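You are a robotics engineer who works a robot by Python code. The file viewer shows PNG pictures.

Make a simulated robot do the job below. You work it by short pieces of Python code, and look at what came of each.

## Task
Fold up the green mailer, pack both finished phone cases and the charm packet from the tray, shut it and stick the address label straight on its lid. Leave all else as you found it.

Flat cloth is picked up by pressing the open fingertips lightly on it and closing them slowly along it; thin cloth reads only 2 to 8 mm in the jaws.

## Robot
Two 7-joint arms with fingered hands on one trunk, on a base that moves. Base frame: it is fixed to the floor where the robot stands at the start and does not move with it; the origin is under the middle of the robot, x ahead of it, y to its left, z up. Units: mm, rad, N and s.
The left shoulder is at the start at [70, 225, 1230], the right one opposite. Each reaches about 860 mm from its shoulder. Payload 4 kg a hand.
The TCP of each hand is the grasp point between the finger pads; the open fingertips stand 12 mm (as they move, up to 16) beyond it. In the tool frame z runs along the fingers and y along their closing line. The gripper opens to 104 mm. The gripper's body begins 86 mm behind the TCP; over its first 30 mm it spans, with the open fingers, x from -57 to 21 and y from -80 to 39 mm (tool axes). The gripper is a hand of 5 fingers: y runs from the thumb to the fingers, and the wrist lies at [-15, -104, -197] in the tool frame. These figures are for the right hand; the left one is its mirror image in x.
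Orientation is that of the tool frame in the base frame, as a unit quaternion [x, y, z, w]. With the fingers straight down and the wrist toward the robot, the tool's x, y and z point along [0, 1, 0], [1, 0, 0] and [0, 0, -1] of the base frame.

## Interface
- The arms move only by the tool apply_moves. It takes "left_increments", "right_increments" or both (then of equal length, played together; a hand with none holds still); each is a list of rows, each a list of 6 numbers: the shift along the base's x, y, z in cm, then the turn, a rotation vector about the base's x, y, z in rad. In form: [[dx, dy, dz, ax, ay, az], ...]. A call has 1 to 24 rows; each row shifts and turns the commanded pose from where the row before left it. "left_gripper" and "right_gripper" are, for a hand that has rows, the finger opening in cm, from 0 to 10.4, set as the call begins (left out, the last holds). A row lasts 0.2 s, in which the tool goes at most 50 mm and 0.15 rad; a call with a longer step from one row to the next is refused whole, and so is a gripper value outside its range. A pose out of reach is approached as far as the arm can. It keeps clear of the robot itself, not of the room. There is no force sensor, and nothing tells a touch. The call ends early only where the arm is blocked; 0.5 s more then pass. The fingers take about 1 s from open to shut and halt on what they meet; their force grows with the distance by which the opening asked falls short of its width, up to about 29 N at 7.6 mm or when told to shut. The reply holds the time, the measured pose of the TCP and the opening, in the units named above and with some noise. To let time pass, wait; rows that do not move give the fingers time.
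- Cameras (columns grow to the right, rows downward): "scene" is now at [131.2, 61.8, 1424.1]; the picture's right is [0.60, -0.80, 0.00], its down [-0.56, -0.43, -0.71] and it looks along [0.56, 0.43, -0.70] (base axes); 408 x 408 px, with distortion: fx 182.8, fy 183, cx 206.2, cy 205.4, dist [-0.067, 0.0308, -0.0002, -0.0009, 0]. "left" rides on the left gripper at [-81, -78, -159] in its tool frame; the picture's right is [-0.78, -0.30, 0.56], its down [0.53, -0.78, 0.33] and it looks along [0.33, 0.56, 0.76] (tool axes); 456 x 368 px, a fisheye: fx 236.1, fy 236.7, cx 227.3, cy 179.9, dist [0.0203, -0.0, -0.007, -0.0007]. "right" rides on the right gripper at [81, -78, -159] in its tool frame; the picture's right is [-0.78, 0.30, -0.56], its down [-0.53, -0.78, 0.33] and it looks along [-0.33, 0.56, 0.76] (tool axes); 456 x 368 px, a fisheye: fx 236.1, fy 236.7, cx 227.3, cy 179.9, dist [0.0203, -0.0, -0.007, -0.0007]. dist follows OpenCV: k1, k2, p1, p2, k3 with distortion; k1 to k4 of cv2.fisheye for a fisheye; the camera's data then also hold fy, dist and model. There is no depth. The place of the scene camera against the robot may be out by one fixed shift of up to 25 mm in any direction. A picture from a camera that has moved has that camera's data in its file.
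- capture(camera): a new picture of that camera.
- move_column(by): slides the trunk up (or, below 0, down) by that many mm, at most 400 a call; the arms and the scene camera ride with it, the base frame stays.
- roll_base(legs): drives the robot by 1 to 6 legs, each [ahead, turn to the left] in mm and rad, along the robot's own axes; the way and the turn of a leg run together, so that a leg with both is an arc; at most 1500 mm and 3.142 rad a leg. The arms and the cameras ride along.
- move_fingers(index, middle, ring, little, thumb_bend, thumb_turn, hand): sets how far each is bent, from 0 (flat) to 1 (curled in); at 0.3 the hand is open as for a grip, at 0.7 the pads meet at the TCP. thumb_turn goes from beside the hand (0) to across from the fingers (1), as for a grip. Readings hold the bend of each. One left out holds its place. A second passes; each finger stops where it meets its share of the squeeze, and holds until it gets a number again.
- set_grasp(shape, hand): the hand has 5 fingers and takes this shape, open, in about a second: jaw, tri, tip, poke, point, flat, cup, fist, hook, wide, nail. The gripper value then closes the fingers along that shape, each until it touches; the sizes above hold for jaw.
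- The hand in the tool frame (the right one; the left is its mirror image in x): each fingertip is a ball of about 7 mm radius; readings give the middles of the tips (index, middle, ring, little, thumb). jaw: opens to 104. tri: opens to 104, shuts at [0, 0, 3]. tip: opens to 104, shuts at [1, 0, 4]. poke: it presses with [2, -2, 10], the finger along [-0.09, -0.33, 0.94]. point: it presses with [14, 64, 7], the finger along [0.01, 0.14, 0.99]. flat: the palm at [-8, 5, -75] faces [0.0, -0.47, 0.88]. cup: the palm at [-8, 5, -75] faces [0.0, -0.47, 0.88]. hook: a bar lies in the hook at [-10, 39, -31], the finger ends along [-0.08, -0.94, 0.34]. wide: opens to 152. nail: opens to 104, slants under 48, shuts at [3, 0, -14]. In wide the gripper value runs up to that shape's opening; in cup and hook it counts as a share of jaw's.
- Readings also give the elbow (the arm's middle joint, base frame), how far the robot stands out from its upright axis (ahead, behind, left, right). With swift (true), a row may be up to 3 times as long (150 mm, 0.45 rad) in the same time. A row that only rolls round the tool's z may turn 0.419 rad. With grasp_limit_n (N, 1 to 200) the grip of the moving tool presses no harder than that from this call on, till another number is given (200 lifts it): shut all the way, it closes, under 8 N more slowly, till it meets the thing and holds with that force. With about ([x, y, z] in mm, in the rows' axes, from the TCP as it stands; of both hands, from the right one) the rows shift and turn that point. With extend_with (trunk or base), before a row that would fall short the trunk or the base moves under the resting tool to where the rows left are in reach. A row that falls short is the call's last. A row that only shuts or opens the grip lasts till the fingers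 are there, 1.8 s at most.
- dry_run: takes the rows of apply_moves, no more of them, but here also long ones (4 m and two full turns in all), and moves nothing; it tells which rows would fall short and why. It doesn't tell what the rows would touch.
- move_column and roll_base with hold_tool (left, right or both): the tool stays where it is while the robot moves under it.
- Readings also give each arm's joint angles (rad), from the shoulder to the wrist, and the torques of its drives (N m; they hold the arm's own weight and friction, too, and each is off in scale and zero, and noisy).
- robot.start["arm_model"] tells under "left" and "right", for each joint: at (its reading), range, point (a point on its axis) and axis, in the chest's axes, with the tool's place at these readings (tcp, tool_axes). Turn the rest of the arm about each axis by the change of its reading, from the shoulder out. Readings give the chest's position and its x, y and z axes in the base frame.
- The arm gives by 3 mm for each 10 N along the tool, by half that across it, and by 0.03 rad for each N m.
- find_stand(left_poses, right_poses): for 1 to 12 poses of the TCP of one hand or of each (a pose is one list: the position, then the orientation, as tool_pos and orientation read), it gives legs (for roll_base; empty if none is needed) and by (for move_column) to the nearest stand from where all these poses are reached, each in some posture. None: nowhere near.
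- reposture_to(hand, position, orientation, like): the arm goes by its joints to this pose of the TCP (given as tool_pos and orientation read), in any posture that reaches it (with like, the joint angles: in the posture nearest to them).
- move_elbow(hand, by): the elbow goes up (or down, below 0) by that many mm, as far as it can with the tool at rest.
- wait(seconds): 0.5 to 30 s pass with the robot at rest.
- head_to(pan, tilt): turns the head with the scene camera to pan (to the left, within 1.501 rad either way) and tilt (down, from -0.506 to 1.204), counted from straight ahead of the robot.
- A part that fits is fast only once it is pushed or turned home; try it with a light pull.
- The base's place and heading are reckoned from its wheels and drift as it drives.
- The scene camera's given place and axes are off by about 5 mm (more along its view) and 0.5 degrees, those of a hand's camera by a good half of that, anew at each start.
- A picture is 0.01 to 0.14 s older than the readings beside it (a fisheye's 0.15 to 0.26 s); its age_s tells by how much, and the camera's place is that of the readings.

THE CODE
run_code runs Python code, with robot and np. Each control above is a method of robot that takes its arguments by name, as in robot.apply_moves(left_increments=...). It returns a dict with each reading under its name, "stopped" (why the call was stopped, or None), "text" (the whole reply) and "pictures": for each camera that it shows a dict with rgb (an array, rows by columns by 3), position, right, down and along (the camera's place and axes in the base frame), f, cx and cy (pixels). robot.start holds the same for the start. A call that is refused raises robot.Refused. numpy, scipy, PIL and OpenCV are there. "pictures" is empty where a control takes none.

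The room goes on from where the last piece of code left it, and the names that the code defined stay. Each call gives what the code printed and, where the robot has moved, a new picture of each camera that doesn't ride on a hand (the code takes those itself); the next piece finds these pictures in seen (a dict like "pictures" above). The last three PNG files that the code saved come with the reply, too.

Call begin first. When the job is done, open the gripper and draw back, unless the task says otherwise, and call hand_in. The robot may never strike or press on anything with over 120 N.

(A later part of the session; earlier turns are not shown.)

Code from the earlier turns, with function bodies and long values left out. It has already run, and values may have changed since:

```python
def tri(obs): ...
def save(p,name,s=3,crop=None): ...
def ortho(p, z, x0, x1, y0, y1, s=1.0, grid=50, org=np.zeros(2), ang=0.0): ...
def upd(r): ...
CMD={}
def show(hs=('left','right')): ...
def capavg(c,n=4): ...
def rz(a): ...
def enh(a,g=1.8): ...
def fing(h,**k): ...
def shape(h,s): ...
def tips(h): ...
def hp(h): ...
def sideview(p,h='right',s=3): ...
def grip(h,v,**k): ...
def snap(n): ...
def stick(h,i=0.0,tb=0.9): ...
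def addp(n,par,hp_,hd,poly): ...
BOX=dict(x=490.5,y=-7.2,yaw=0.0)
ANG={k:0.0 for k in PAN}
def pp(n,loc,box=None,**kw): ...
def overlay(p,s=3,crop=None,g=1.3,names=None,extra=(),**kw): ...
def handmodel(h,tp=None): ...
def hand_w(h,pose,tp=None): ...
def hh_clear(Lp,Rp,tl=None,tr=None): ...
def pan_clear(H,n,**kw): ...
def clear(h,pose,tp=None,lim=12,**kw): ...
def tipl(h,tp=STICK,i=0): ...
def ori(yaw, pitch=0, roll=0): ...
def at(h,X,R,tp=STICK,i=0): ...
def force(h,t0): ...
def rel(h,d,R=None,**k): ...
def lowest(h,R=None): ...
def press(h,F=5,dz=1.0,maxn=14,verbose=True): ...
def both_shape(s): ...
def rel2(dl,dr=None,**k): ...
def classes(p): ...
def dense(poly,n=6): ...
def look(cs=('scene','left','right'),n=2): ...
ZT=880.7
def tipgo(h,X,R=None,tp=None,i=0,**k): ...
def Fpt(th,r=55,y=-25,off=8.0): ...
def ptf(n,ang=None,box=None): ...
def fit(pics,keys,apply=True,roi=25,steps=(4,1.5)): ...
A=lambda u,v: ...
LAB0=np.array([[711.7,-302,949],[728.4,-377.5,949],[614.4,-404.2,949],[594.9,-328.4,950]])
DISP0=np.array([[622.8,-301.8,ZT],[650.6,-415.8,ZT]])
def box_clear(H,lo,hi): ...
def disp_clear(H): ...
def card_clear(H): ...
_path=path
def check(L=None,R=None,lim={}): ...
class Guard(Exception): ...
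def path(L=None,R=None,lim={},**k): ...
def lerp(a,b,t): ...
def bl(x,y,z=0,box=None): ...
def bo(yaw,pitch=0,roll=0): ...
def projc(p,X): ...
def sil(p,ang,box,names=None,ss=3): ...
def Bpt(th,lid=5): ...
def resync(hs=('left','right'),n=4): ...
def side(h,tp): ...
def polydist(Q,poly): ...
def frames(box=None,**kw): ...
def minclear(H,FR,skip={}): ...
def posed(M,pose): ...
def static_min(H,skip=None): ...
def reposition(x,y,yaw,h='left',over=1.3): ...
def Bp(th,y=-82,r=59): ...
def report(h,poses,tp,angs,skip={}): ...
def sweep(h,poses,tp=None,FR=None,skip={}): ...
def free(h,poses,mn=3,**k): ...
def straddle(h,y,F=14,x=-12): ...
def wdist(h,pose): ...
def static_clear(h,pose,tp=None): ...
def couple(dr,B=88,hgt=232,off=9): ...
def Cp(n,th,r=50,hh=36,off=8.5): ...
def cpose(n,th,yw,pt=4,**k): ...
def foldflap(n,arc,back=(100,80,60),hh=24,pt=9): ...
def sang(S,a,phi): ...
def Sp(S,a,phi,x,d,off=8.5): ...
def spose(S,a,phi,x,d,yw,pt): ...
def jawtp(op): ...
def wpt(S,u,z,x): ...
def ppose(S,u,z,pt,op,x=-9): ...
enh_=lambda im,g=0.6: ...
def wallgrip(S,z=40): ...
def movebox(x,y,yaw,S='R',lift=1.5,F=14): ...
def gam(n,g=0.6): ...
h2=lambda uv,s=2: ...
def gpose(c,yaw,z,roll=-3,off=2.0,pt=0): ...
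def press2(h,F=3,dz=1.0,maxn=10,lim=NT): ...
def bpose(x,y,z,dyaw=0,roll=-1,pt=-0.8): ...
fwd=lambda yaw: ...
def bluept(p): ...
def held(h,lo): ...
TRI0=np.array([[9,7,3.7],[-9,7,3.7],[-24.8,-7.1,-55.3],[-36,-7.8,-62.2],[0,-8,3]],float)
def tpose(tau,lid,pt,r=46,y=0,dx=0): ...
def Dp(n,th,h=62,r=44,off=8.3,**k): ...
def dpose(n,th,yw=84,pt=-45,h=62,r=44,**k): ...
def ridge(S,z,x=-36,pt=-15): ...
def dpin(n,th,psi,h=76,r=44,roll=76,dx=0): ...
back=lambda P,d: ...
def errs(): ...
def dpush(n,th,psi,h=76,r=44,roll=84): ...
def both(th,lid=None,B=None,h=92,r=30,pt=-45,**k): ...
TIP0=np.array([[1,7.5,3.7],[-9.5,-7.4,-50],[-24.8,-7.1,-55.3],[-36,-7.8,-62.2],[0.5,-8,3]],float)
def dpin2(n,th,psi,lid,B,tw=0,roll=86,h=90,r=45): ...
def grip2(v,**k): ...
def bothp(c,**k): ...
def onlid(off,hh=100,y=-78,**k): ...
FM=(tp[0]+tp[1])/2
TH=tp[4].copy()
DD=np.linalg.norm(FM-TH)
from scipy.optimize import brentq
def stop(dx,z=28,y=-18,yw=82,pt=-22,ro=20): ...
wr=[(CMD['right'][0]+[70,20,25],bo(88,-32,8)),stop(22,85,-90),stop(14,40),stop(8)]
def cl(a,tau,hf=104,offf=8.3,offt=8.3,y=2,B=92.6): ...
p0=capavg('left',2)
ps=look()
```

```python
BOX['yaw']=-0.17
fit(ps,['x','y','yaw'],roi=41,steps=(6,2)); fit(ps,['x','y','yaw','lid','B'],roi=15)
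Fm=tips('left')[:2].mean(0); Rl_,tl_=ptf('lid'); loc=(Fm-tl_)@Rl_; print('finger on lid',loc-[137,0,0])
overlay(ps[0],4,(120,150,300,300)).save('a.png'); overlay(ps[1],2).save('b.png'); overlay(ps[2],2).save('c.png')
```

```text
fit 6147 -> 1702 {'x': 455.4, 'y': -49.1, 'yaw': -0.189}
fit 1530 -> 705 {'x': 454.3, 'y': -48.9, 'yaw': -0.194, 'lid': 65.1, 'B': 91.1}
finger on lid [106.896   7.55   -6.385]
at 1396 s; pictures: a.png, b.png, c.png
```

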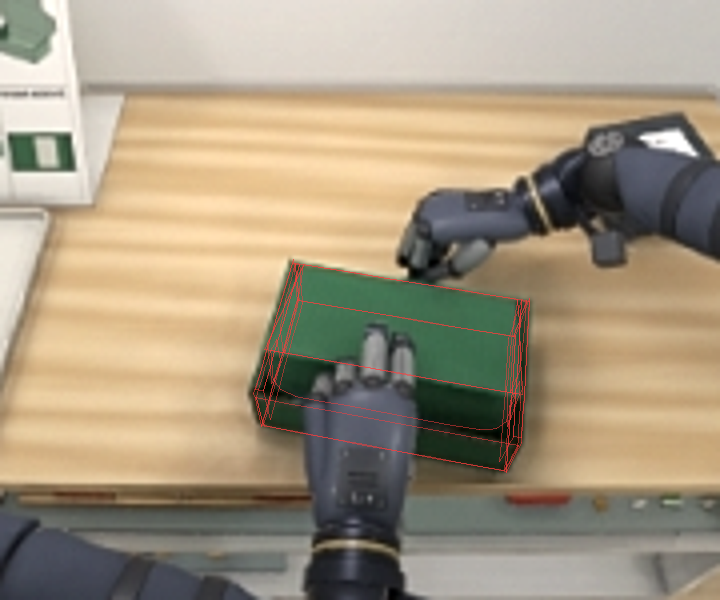

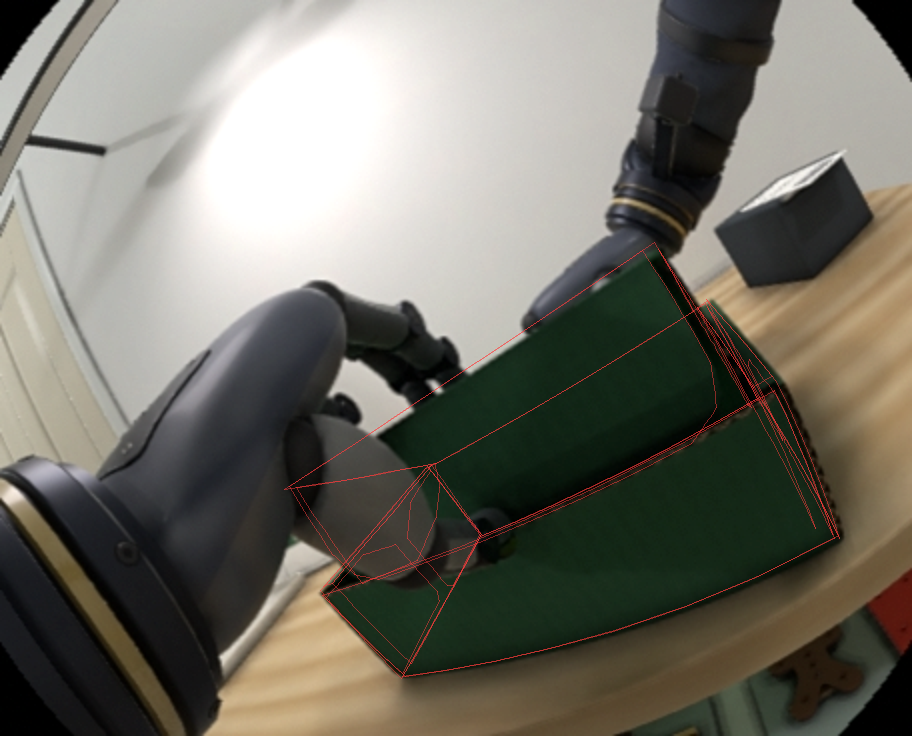

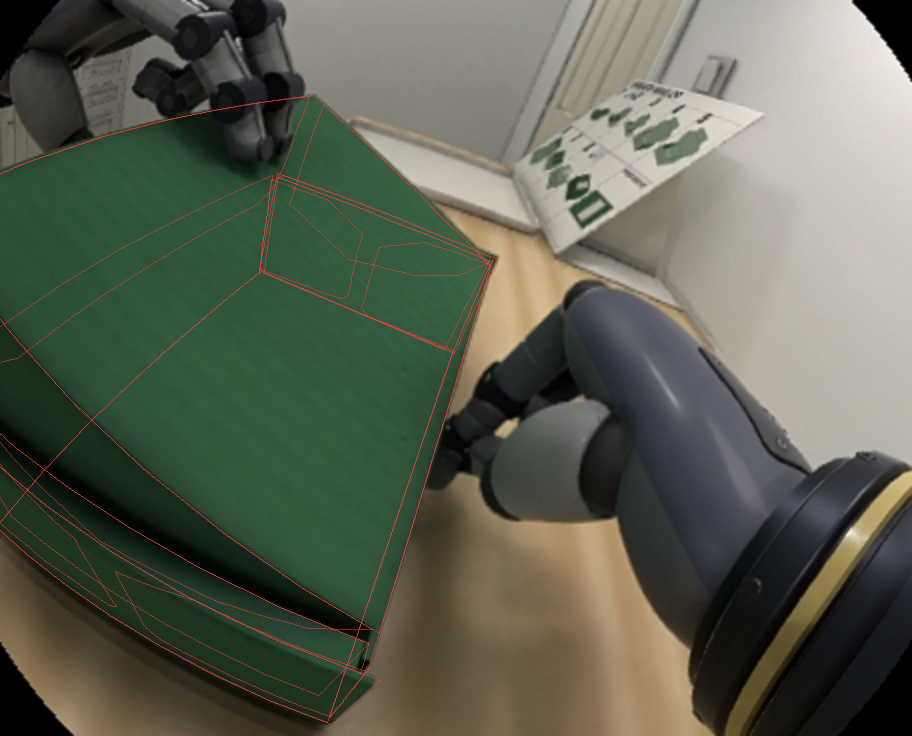

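```python
def fp(a,pt,dy=0,hf=107,off=7.5,B=91.1,y=7.5):
    Fp=pp('lid',[137+hf,y,-off],lid=a+90-B,B=B); R=bo(dy,pt); return (Fp-R.apply(FM),R)
print(fp(67,-50,7.4)[0],CMD['left'][0], cl(67,113)[2])
for s in [(69,-43,7),(72,-32,5),(76,-20,3),(80,-14,0)]:
    path(L=[fp(*s)],step=3,astep=0.05); print(s,errs())
ANG.update(lid=79,T=96)
ps=look(); fit(ps,['x','y','yaw','lid','B'],roi=21)
overlay(ps[0],4,(120,150,300,300)).save('a.png'); save(ps[1],'b.png',2); gam('b.png',0.65); overlay(ps[2],2).save('c.png'); show()
```

```text
[406.154 -34.765 978.257] [407.336 -34.879 977.232] -51.381000498639914
(69, -43, 7) [array([-0.7,  0.7,  0.1]), array([-1.7,  1.7, -1.2])]
(72, -32, 5) [array([ 0.2,  0.6, -0.2]), array([-1.5,  1.9, -1.5])]
(76, -20, 3) [array([-0.6,  0.7, -0. ]), array([-1.4,  1.7, -1.4])]
(80, -14, 0) [array([ 0.2, -0.4,  0.8]), array([-1.6,  1.7, -1.4])]
fit 1144 -> 571 {'x': 452.4, 'y': -48.5, 'yaw': -0.192, 'lid': 78.6, 'B': 90.7}
left pos [390.7 -28.9 973. ] err [ 0.2 -0.1  0.5] rerr [-0.    -0.008 -0.007] open 46.7 q [0.679, 0.375, -1.546, 2.149, -0.194, -1.611, 1.382] elb [ 269.  324. 1097.]
right pos [530.5 -69.  910. ] err [-1.4  1.7 -1.4] rerr [-0.    -0.001 -0.001] open 0.0 q [1.016, 0.466, -1.539, 0.901, -0.588, 1.042, 1.646] elb [ 328. -358. 1184.]
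at 1401 s; pictures: scene, a.png, b.png, c.png
```

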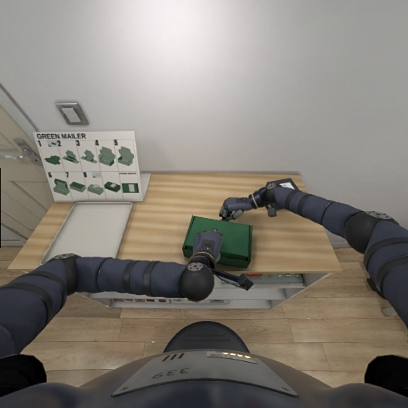

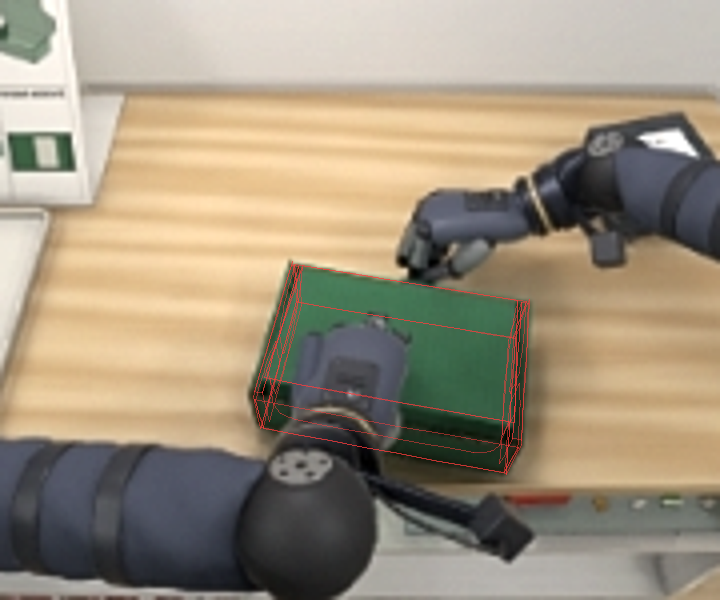

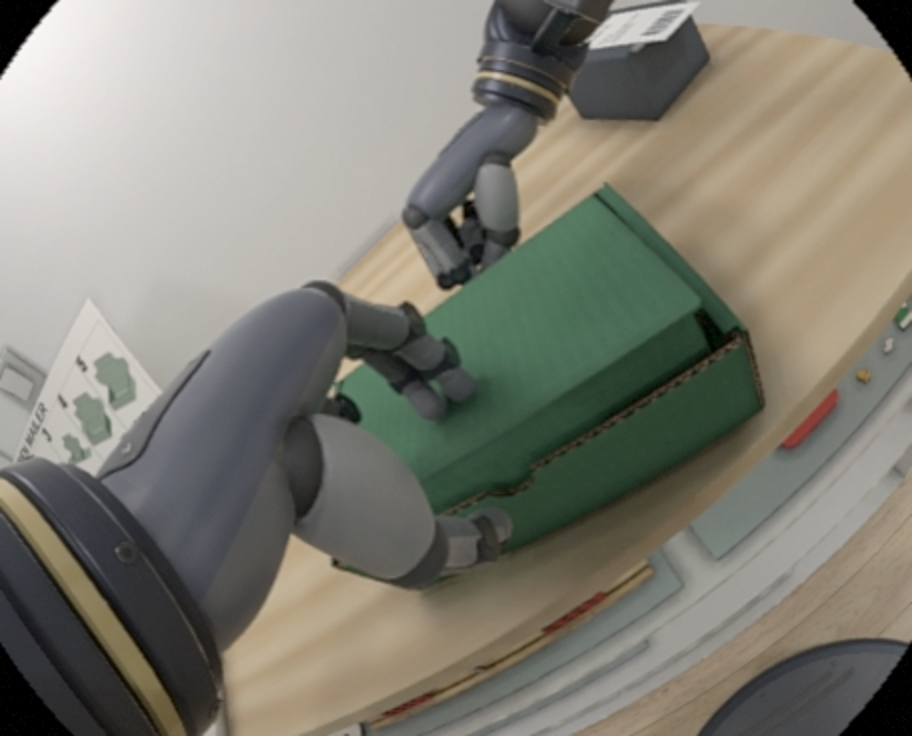

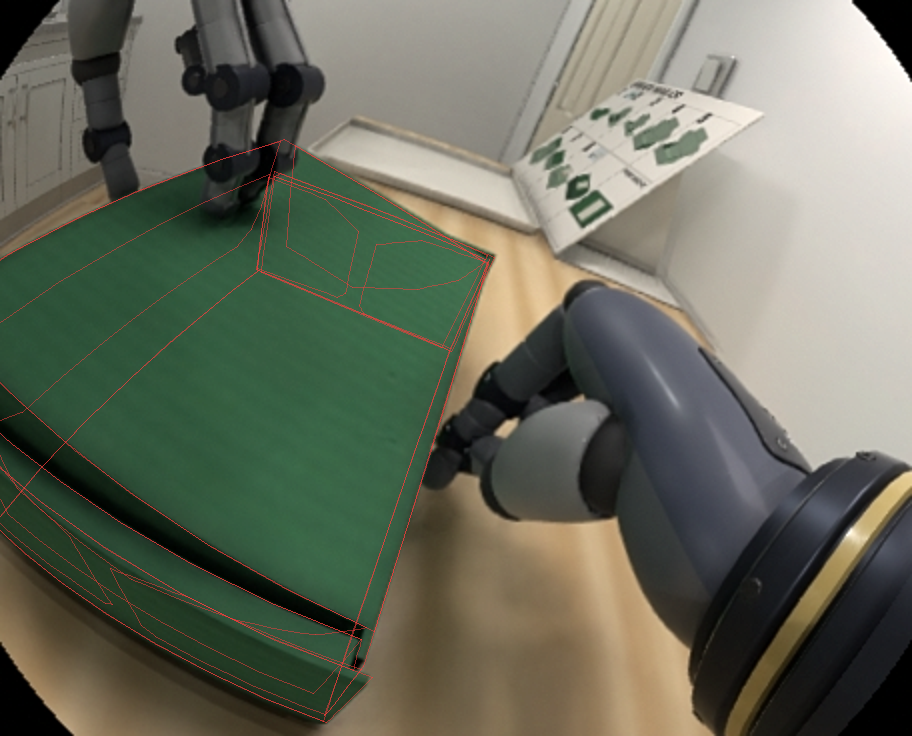

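```python
t0=np.mean([upd(robot.apply_moves(left_increments=[[0]*6]))['left_joint torques'] for _ in range(2)],0)
for a in (83,86,88,90,91,92,93,94):
    path(L=[fp(a,-12,0,B=90.7)],step=3,astep=0.05); f=force('left',t0); print(a,errs()[0],f.round(1),(tips('left')[:2,2]-ZT).round(1))
    if f[2]>6: break
ANG.update(lid=90.5,T=88)
upd(robot.wait(seconds=1))
ps=look()
overlay(ps[0],4,(120,150,300,300)).save('a.png'); save(ps[1],'b.png',2); gam('b.png',0.65); overlay(ps[2],2).save('c.png'); show()
```

```text
83 [-0.6  1.8 -0.7] [1.4 0.2 0.9] [89.4 89.4]
86 [-0.5  1.3  0.2] [ 1.1 -0.1  1. ] [84.8 84.8]
88 [-1.1  1.   0.7] [-0.6  0.8  2.7] [81.6 81.9]
90 [-0.5  1.2  0.4] [-0.  -0.8  0.8] [77.5 77.8]
91 [-0.1 -0.4 -0.6] [-0.4  0.4  1. ] [74.7 74.2]
92 [0.1 0.1 1.2] [-1.   1.4  4.4] [74.6 73. ]
93 [-0.1 -0.1  2.6] [-0.7  1.6  8.1] [74.3 74.9]
left pos [385.7 -28.2 952.6] err [-0.1 -0.3  3.1] rerr [-0.    -0.016 -0.006] open 46.6 q [0.648, 0.375, -1.552, 2.108, -0.201, -1.58, 1.391] elb [ 261.  324. 1096.]
right pos [530.9 -69.7 911.2] err [-1.1  1.  -0.2] rerr [-0.    -0.001 -0.001] open 0.0 q [1.016, 0.466, -1.539, 0.901, -0.588, 1.042, 1.646] elb [ 328. -358. 1184.]
at 1409 s; pictures: scene, a.png, b.png, c.png
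```

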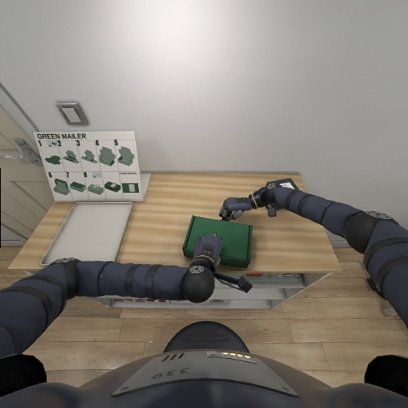

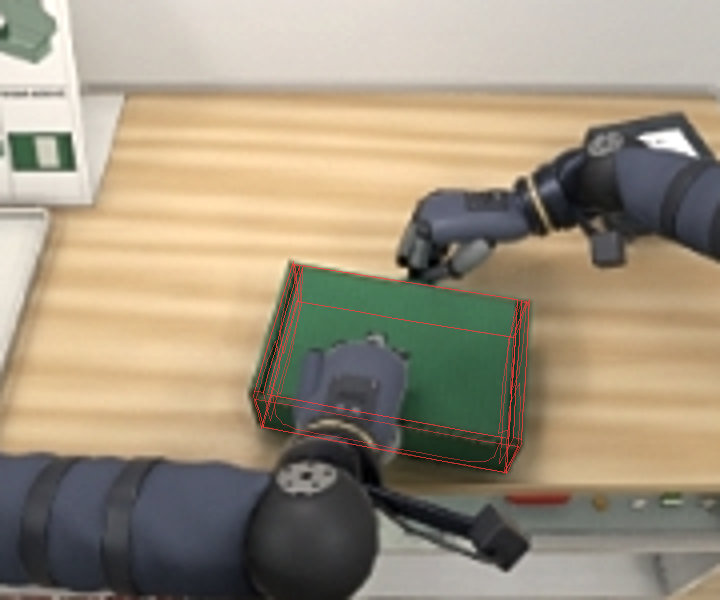

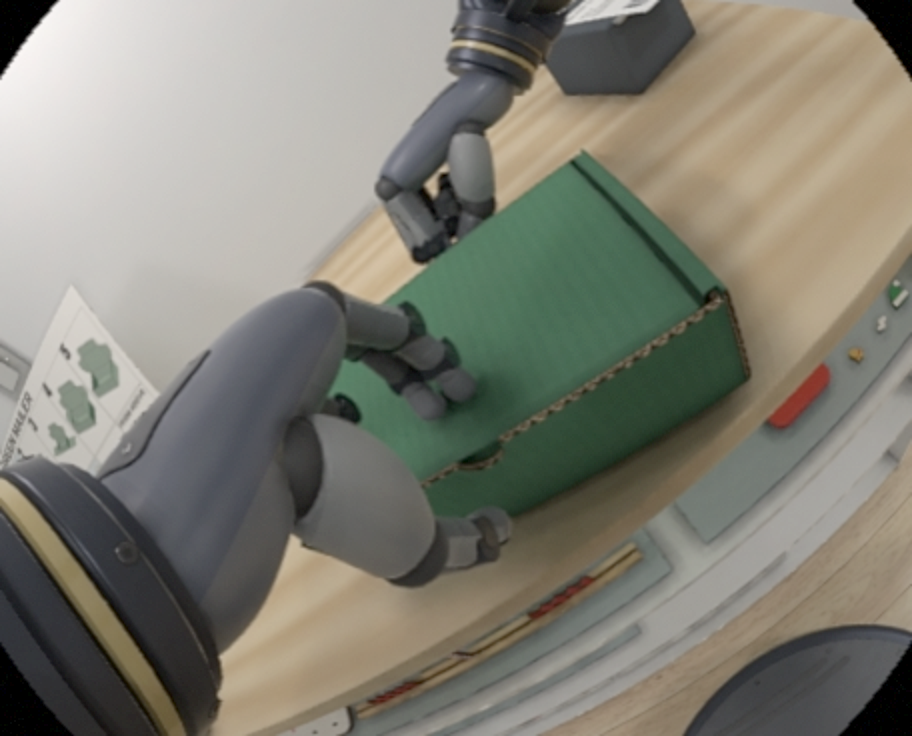

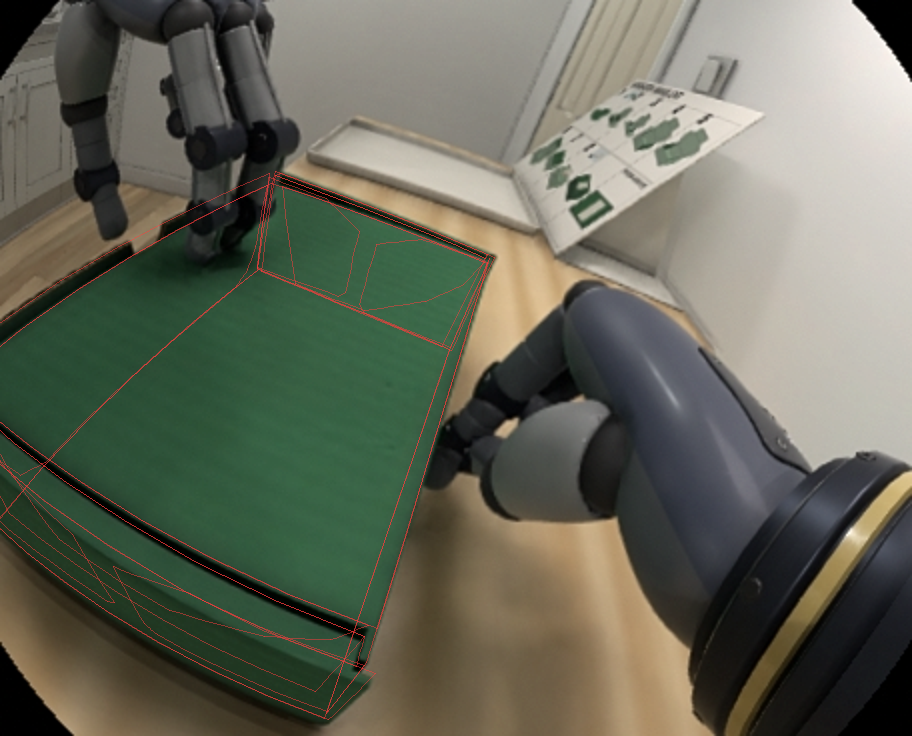

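```python
rel('left',[0,0,8],step=2); rel('left',[0,0,40],step=12)
upd(robot.wait(seconds=3))
ps=look()
overlay(ps[0],4,(120,150,300,300)).save('a.png'); save(ps[1],'b.png',2); gam('b.png',0.65); overlay(ps[2],2).save('c.png'); show()
```

```text
left pos [384.2 -27.7 997.1] err [-1.6  0.2 -0.4] rerr [ 0.002 -0.002 -0.005] open 46.3 q [0.696, 0.353, -1.492, 2.21, -0.112, -1.696, 1.333] elb [ 274.  317. 1103.]
right pos [530.  -70.6 910.3] err [-2.   0.2 -1.1] rerr [-0.    -0.001 -0.001] open 0.0 q [1.016, 0.466, -1.539, 0.902, -0.588, 1.042, 1.646] elb [ 328. -358. 1184.]
at 1415 s; pictures: scene, a.png, b.png, c.png
```

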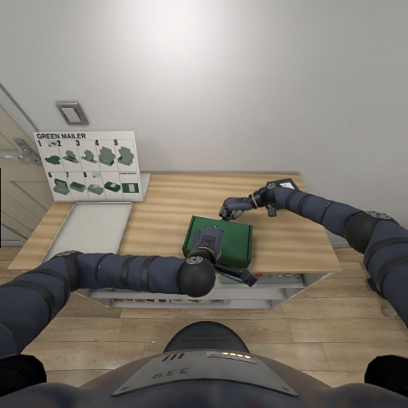

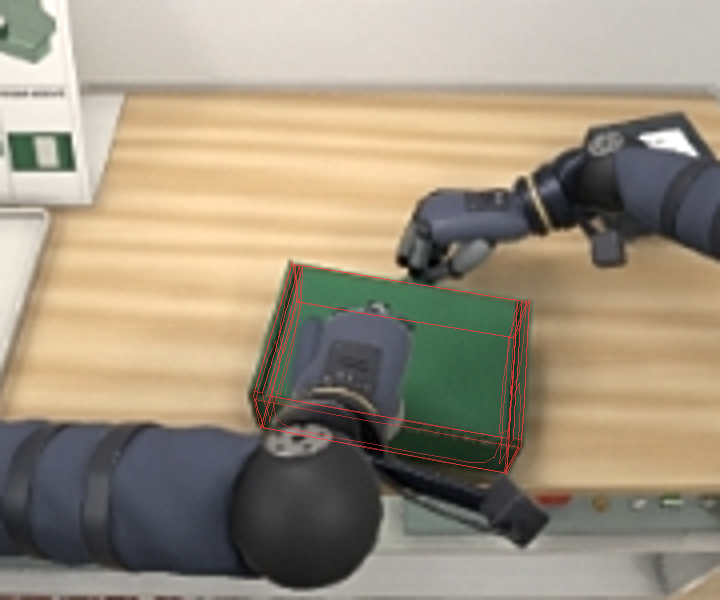

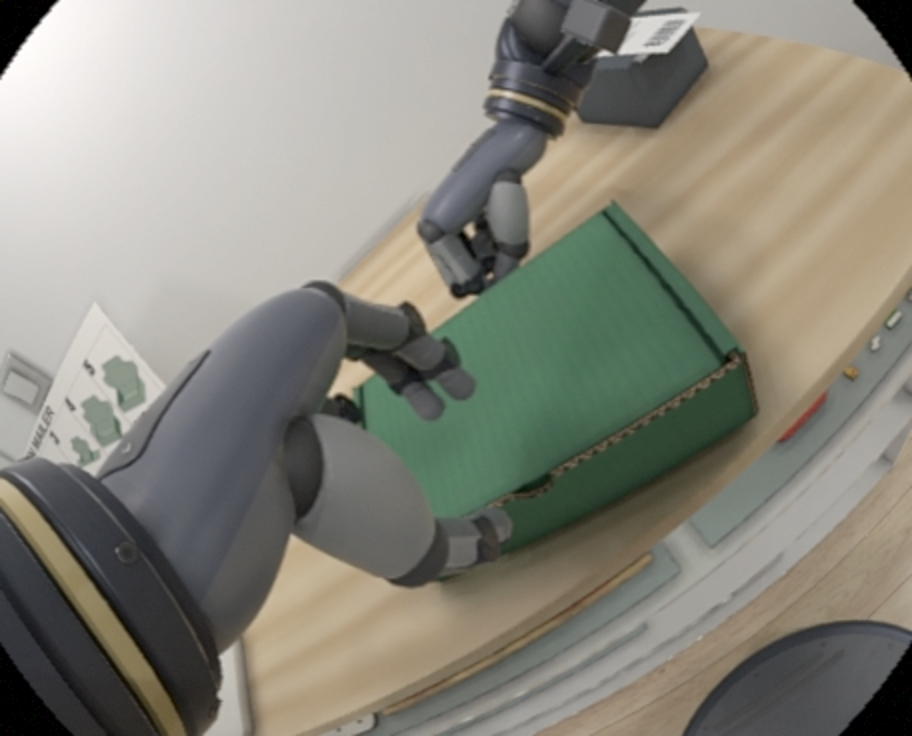

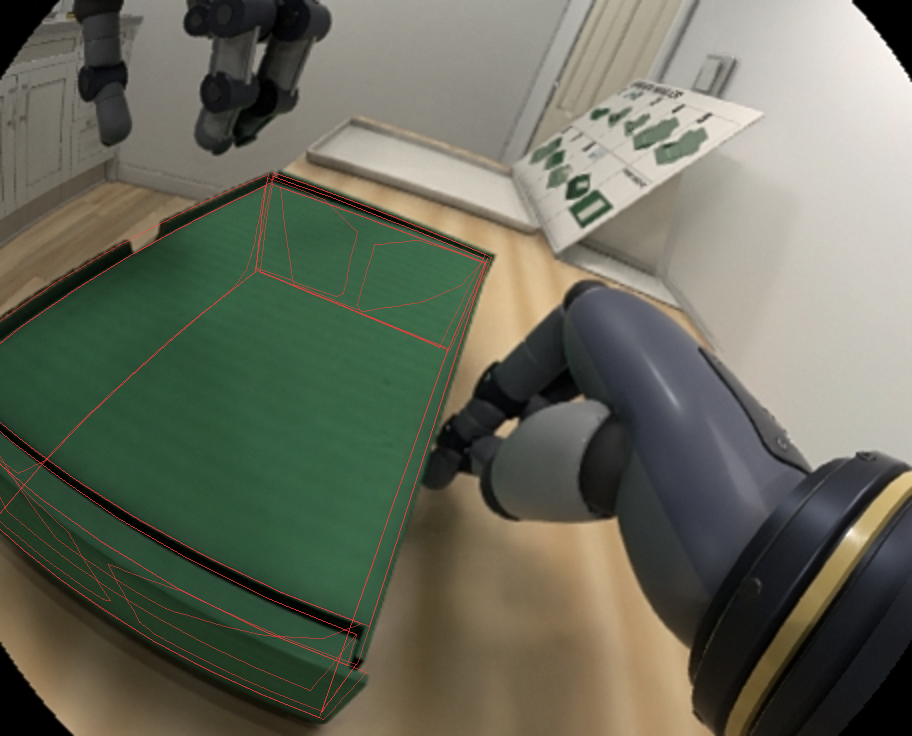

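```python
ANG.update(lid=91,B=90.5,T=88,F=87)
free('right',[stop(12,32),stop(25,110,-60),(np.array([500,-230,1020.]),ori(55,-20))],step=25,mn=-3)
free('left',[(CMD['left'][0]+[15,30,25],None),(np.array([440,150,1030.]),ori(-35,-15))],step=25)
path(R=[(np.array([530,-430,1000.]),ori(20,-40))],step=30,rg=4.0)
upd(robot.wait(seconds=0.5)); L1=capavg('right',3); save(L1,'a.png',2); print(L1['position'])
path(R=[(np.array([560,-470,960.]),ori(35,-65))],step=25)
upd(robot.wait(seconds=0.5)); L2=capavg('right',3); save(L2,'b.png',2); print(L2['position']); show()
```

```text
[ 351.079 -402.987 1071.544]
[ 368.785 -500.458  956.74 ]
left pos [ 438.   150.1 1030.4] err [-2.   0.1  0.4] rerr [ 0.004 -0.005 -0.006] open 46.3 q [0.857, 1.182, -1.381, 2.313, 0.365, -0.693, 0.908] elb [ 184.  519. 1258.]
right pos [ 560.1 -468.9  958.4] err [ 0.1  1.1 -1.6] rerr [ 0.004  0.001 -0.002] open 37.3 q [0.459, 0.77, -0.599, 0.424, 0.028, 1.419, 0.887] elb [ 193. -448. 1131.]
at 1425 s; pictures: scene, a.png, b.png
```

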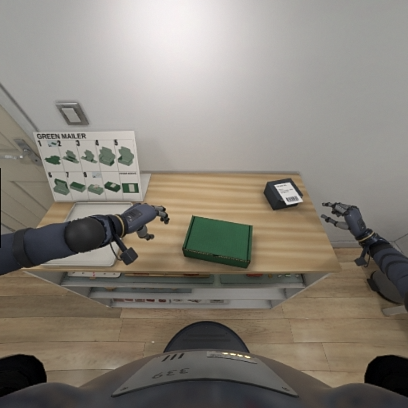

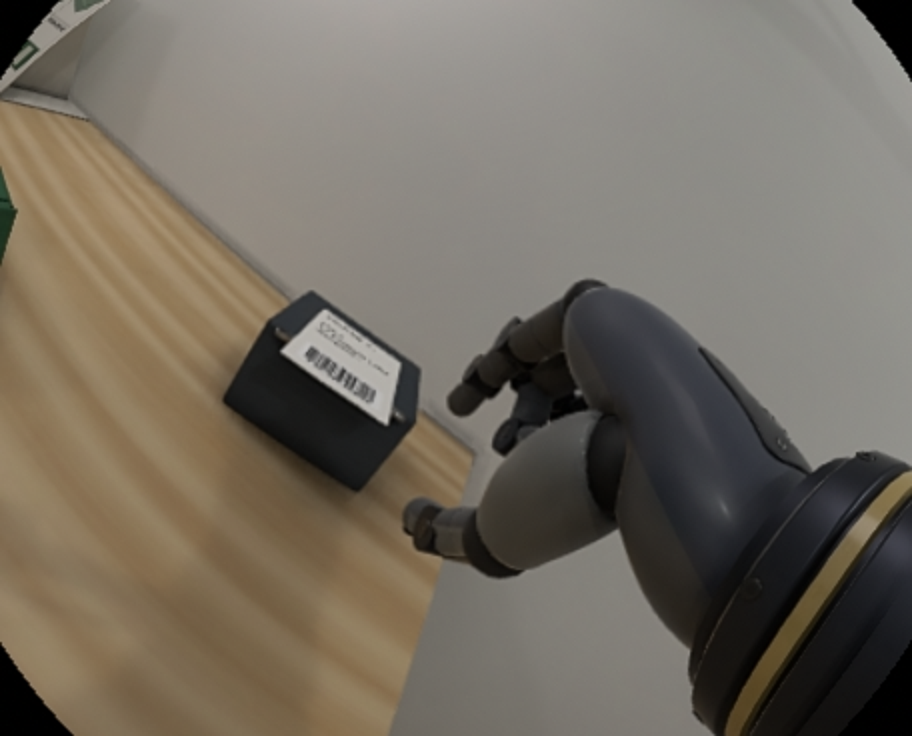

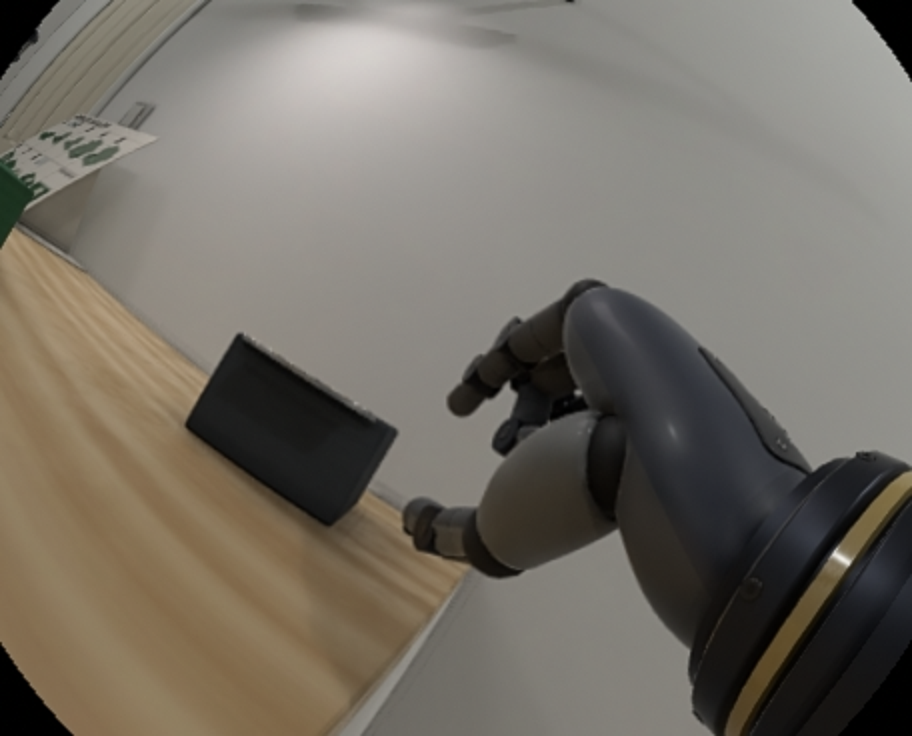

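```python
path(R=[(np.array([540,-450,1005.]),ori(20,-35)),(np.array([665,-440,992.]),ori(12,-8))],step=25)
upd(robot.wait(seconds=0.5)); L3=capavg('right',4); save(L3,'a.png',2); print(L3['position'])
ortho(L3,949,570,760,-440,-260,4.5,grid=20).save('b.png')
path(R=[(np.array([625,-400,1000.]),ori(-5,-30)),(np.array([690,-345,1000.]),ori(-50,-42))],step=25)
upd(robot.wait(seconds=0.5)); L4=capavg('right',4); save(L4,'c.png',2); print(L4['position']); show(['right'])
```

```text
[ 554.552 -376.558 1135.557]
[ 647.869 -165.639 1064.828]
right pos [ 690.7 -343.8  996.8] err [ 0.7  1.2 -3.2] rerr [ 0.002  0.    -0.002] open 37.3 q [1.272, 0.49, -1.963, 1.232, 0.133, -1.567, 2.169] elb [ 354. -367. 1248.]
at 1432 s; pictures: scene, a.png, b.png, c.png
```

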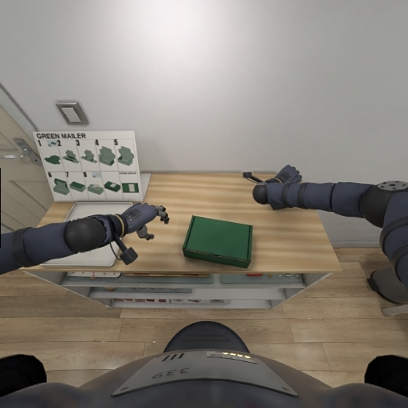

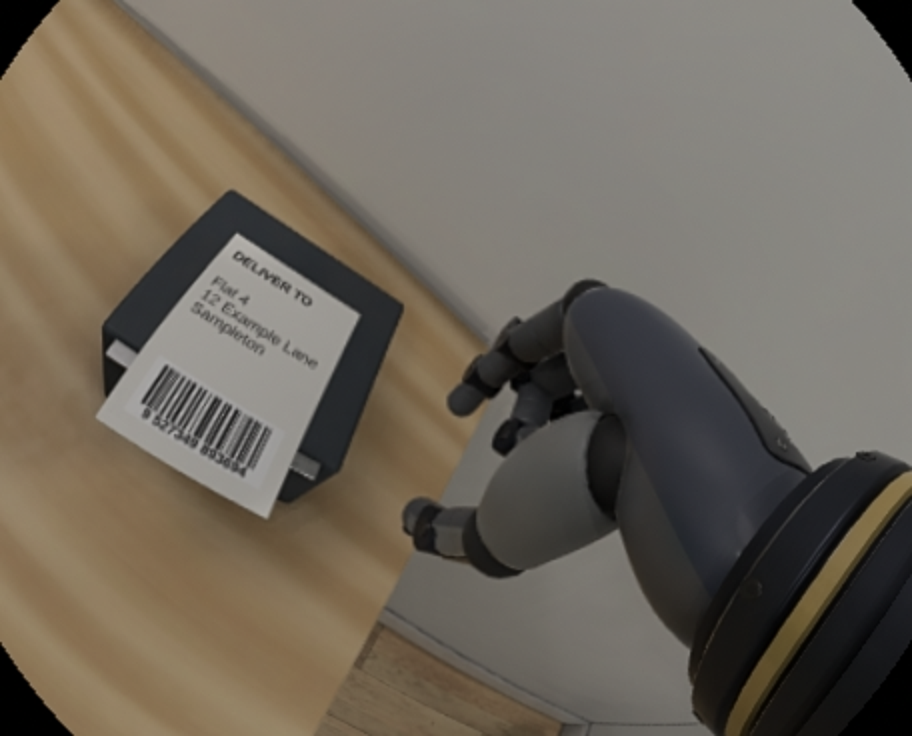

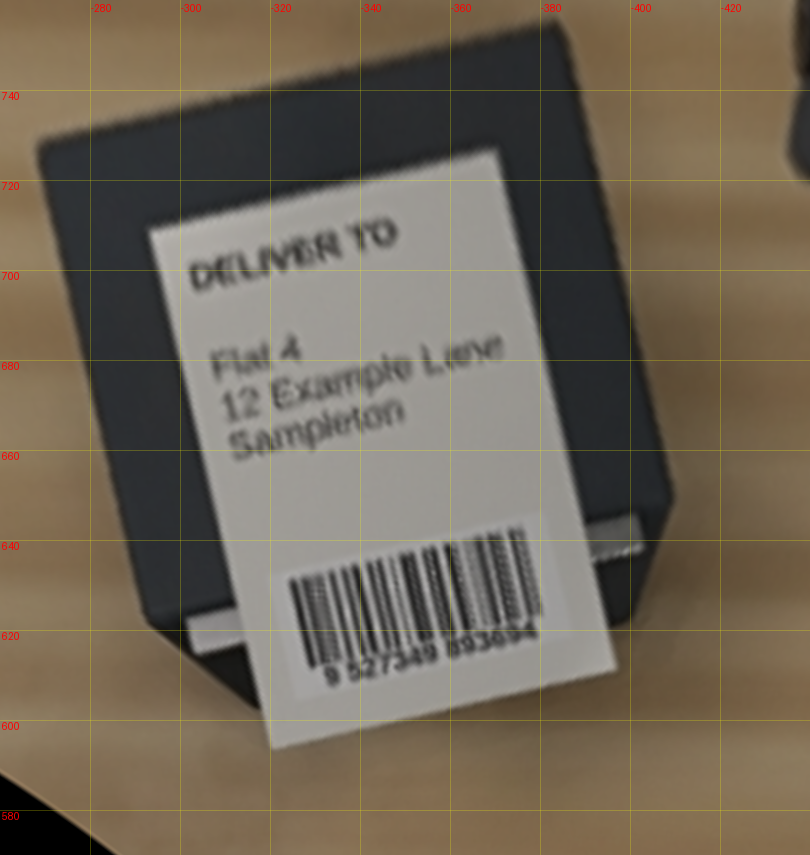

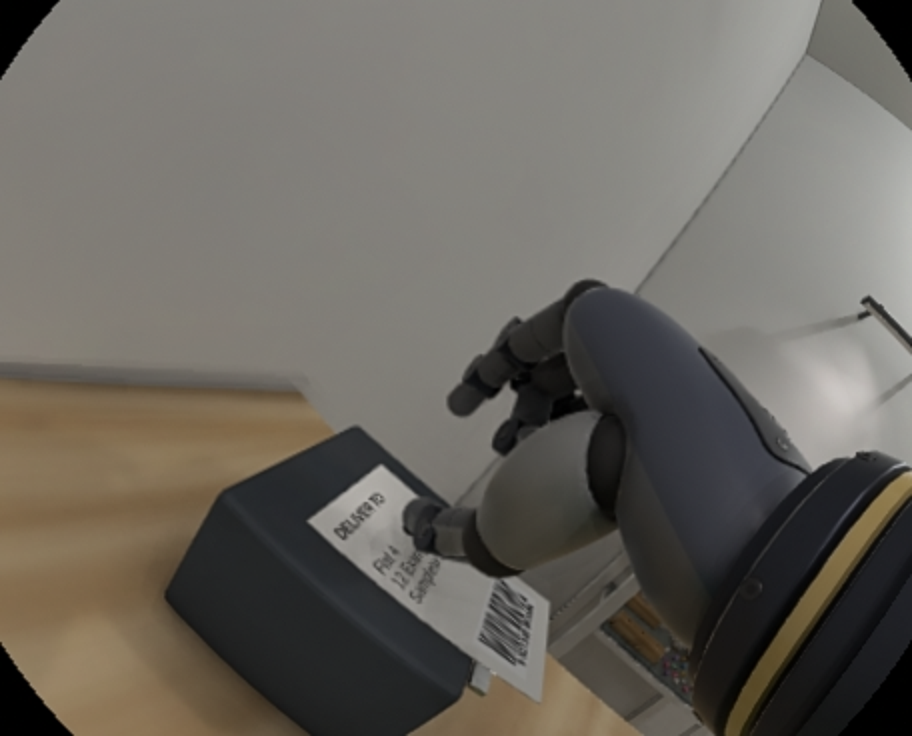

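```python
LC={}
for n,a,b,c in [('TL',(237,233),(308,520),(326,309)),('TR',(361,315),(383,465),(401,364)),('BR',(268,518),(549,603),(387,426)),('BL',(96,416),(540,702),(280,352))]:
    X,e=tri([(L3,h2(a)),(L4,h2(b)),(L1,h2(c))]); LC[n]=X; print(n,X.round(1),e,tri([(L3,h2(a)),(L1,h2(c))])[0].round(1),tri([(L3,h2(a)),(L4,h2(b))])[0].round(1))
print(tri([(L3,h2((107,351))),(L4,h2((485,687)))]))
save(L4,'a.png',8,(215,285,290,360)); gam('a.png',0.6); save(L2,'b.png',8,(100,150,210,240)); gam('b.png',0.6)
print(DISP0,LAB0)
```

```text
TL [ 702.3 -297.2  956.1] [0.4, 0.2, 0.4] [ 703.2 -296.8  955.6] [ 702.2 -297.   956.5]
TR [ 719.  -371.2  956. ] [0.9, 0.5, 0.8] [ 721.9 -370.9  954.2] [ 718.8 -370.9  956.8]
BR [ 609.2 -396.7  955. ] [0.6, 0.6, 0.7] [ 610.3 -396.7  953.8] [ 609.3 -396.5  955.8]
BL [ 592.2 -322.6  955.3] [0.5, 1.2, 1.4] [ 593.1 -321.6  953.4] [ 592.5 -322.8  956.6]
(array([ 614.254, -306.269,  956.388]), [0.8, 0.8])
[[ 622.8 -301.8  880.7]
 [ 650.6 -415.8  880.7]] [[ 711.7 -302.   949. ]
 [ 728.4 -377.5  949. ]
 [ 614.4 -404.2  949. ]
 [ 594.9 -328.4  950. ]]
at 1432 s; pictures: a.png, b.png
```

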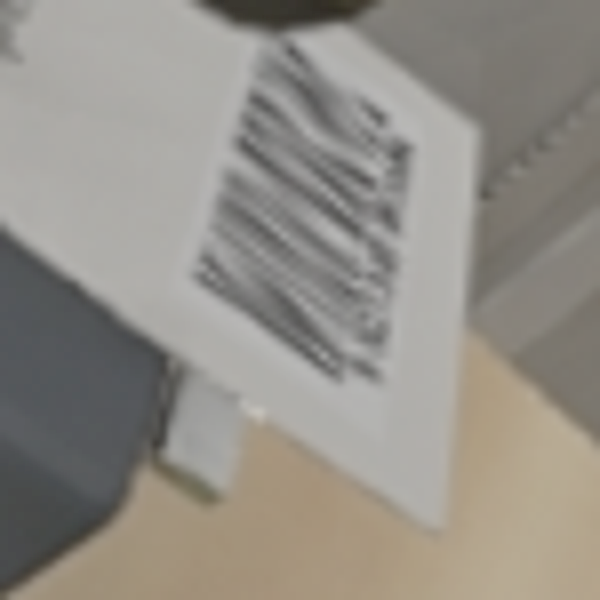

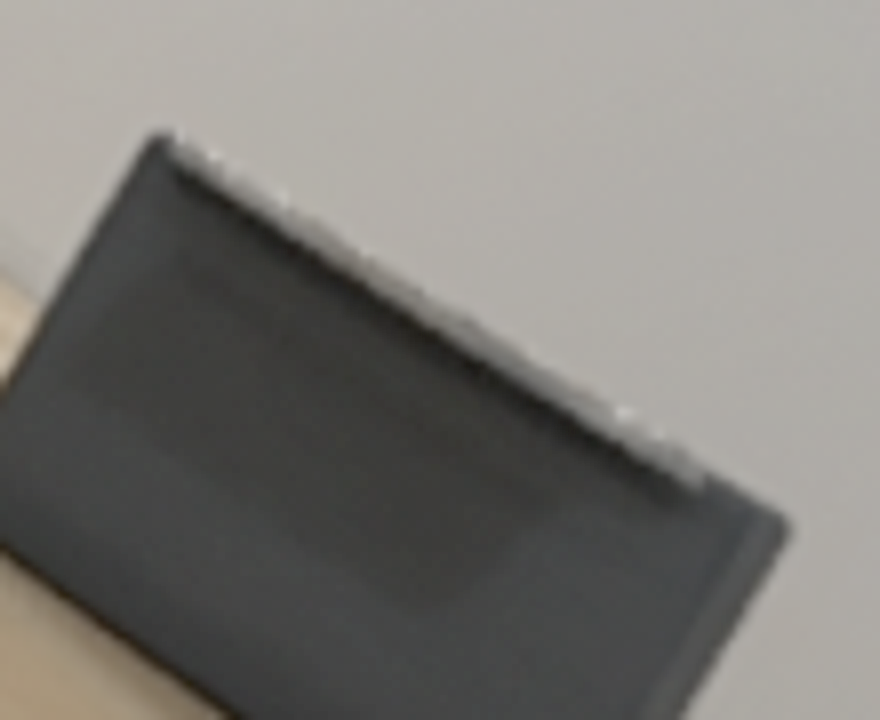

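```python
free('right',[(np.array([640,-380,1030.]),ori(-15,-38)),(np.array([540,-370,1020.]),ori(13,-45))],step=25)
grip('left',0); upd(robot.wait(seconds=0.5))
ps=look(); fit(ps,['x','y','yaw'],roi=21)
R=ori(-20,-42)
def pushp(x,y,z): return at('left',bl(x,y,z),R,TRI0,0)
w=[(np.array([375,60,1010.]),ori(-22,-35)),pushp(-105,-42,100),pushp(-100,-42,42),pushp(-84,-42,40)]
print(sweep('left',w),check(L=w),clear('left',pushp(-79,-42,40),lim=15)); r=_path(L=w,dry=True,step=60,astep=0.2)
```

```text
fit 375 -> 243 {'x': 453.1, 'y': -46.6, 'yaw': -0.197}
(np.float64(7.0), 'F', 24, 3, 3, 3) {} {'F': (2.4, 24), 'lid': (10.4, 22), 'T': (7.6, 24)}
every row is in reach
left fingertips at the last pose, as now bent (base frame): [[430.0, 413.0, 920.0], [431.0, 432.0, 920.0], [384.0, 455.0, 965.0], [382.0, 467.0, 969.0], [427.0, 422.0, 920.0]]
at 1438 s; pictures: scene
```

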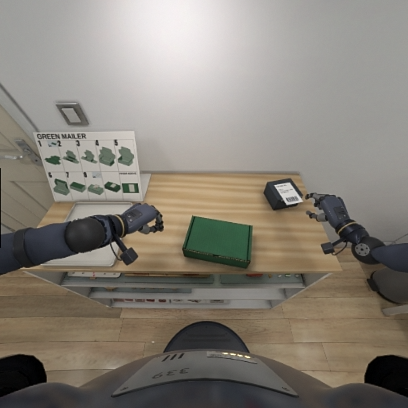

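```python
free('left',w,step=25)
rel('left',[55,0,0],step=6)
rel('left',[-14,0,4],step=8); rel('left',[-5,0,55],step=20)
BOX.update(x=490,y=-50,yaw=-0.05)
ps=look(); fit(ps,['x','y','yaw'],roi=61,steps=(8,3))
overlay(ps[0],4,(130,150,310,300)).save('a.png'); overlay(ps[1],2).save('b.png'); overlay(ps[2],2).save('c.png')
```

```text
fit 3311 -> 574 {'x': 502.4, 'y': -49.6, 'yaw': -0.133}
at 1450 s; pictures: scene, a.png, b.png, c.png
```

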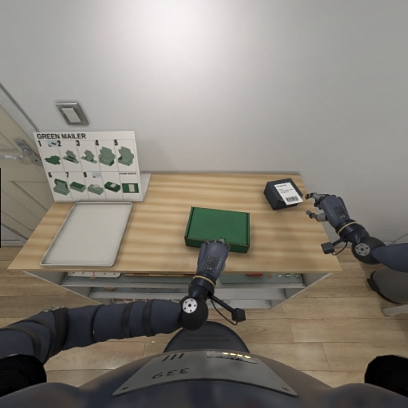

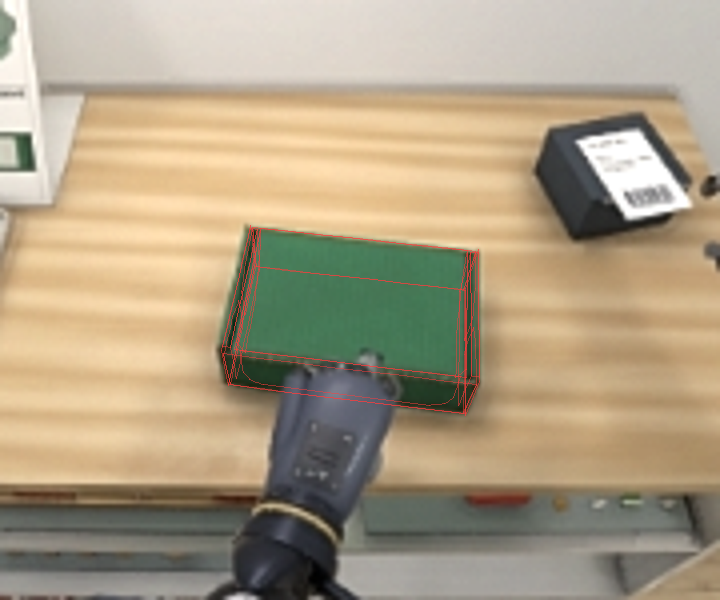

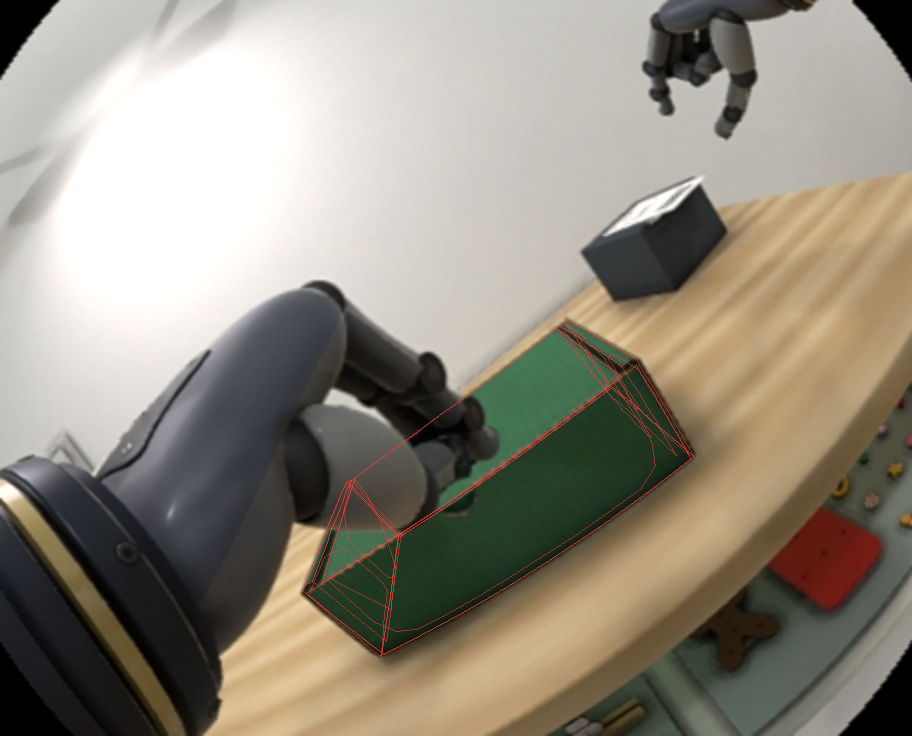

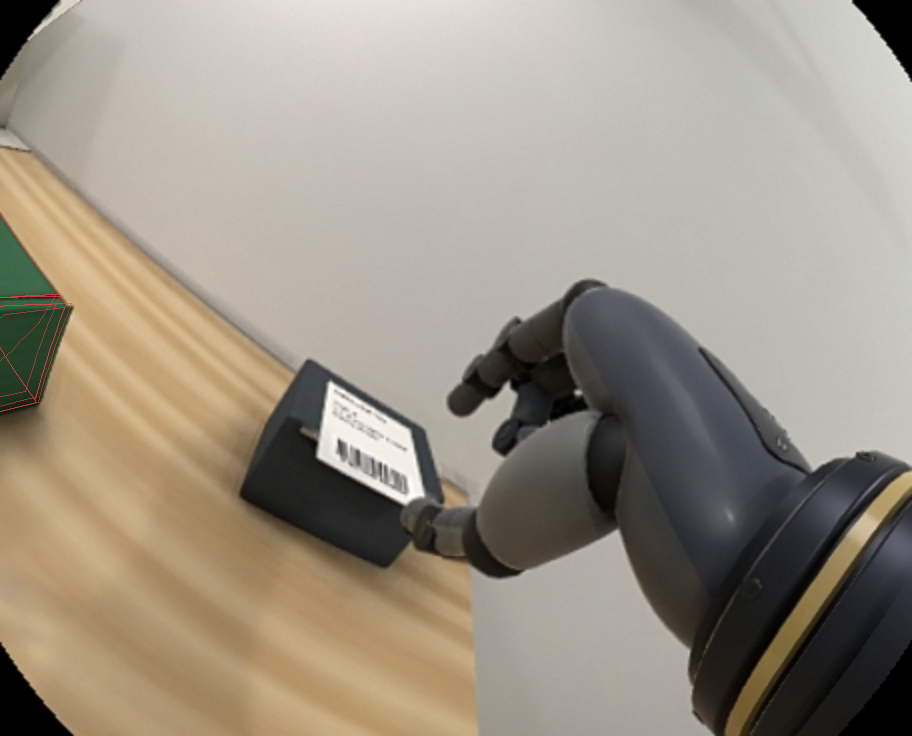

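```python
show()
P=look()
save(P[0],'s.png',2,None)
save(P[1],'l.png',2,None)
save(P[2],'r.png',2,None)
print(BOX, LC)
```

```text
left pos [393.  -59.4 979.6] err [-1.4  0.9 -0.8] rerr [ 0.003 -0.005 -0.006] open 0.0 q [0.293, 0.414, -1.431, 2.032, -0.974, -1.138, 1.384] elb [ 162.  334. 1051.]
right pos [ 539.5 -368.3 1018.8] err [-0.5  1.7 -1.2] rerr [ 0.005  0.004 -0.002] open 37.3 q [1.276, 1.346, -2.126, 1.827, -1.278, -0.738, 2.695] elb [ 152. -547. 1309.]
{'x': np.float64(502.38536232855336), 'y': np.float64(-49.55785464518155), 'yaw': np.float64(-0.13272567265177806), 'z': 0, 'pitch': 0, 'roll': 0} {'TL': array([ 702.35 , -297.201,  956.116]), 'TR': array([ 719.013, -371.152,  955.97 ]), 'BR': array([ 609.208, -396.677,  954.999]), 'BL': array([ 592.187, -322.597,  955.323])}
at 1456 s; pictures: scene, s.png, l.png, r.png
```

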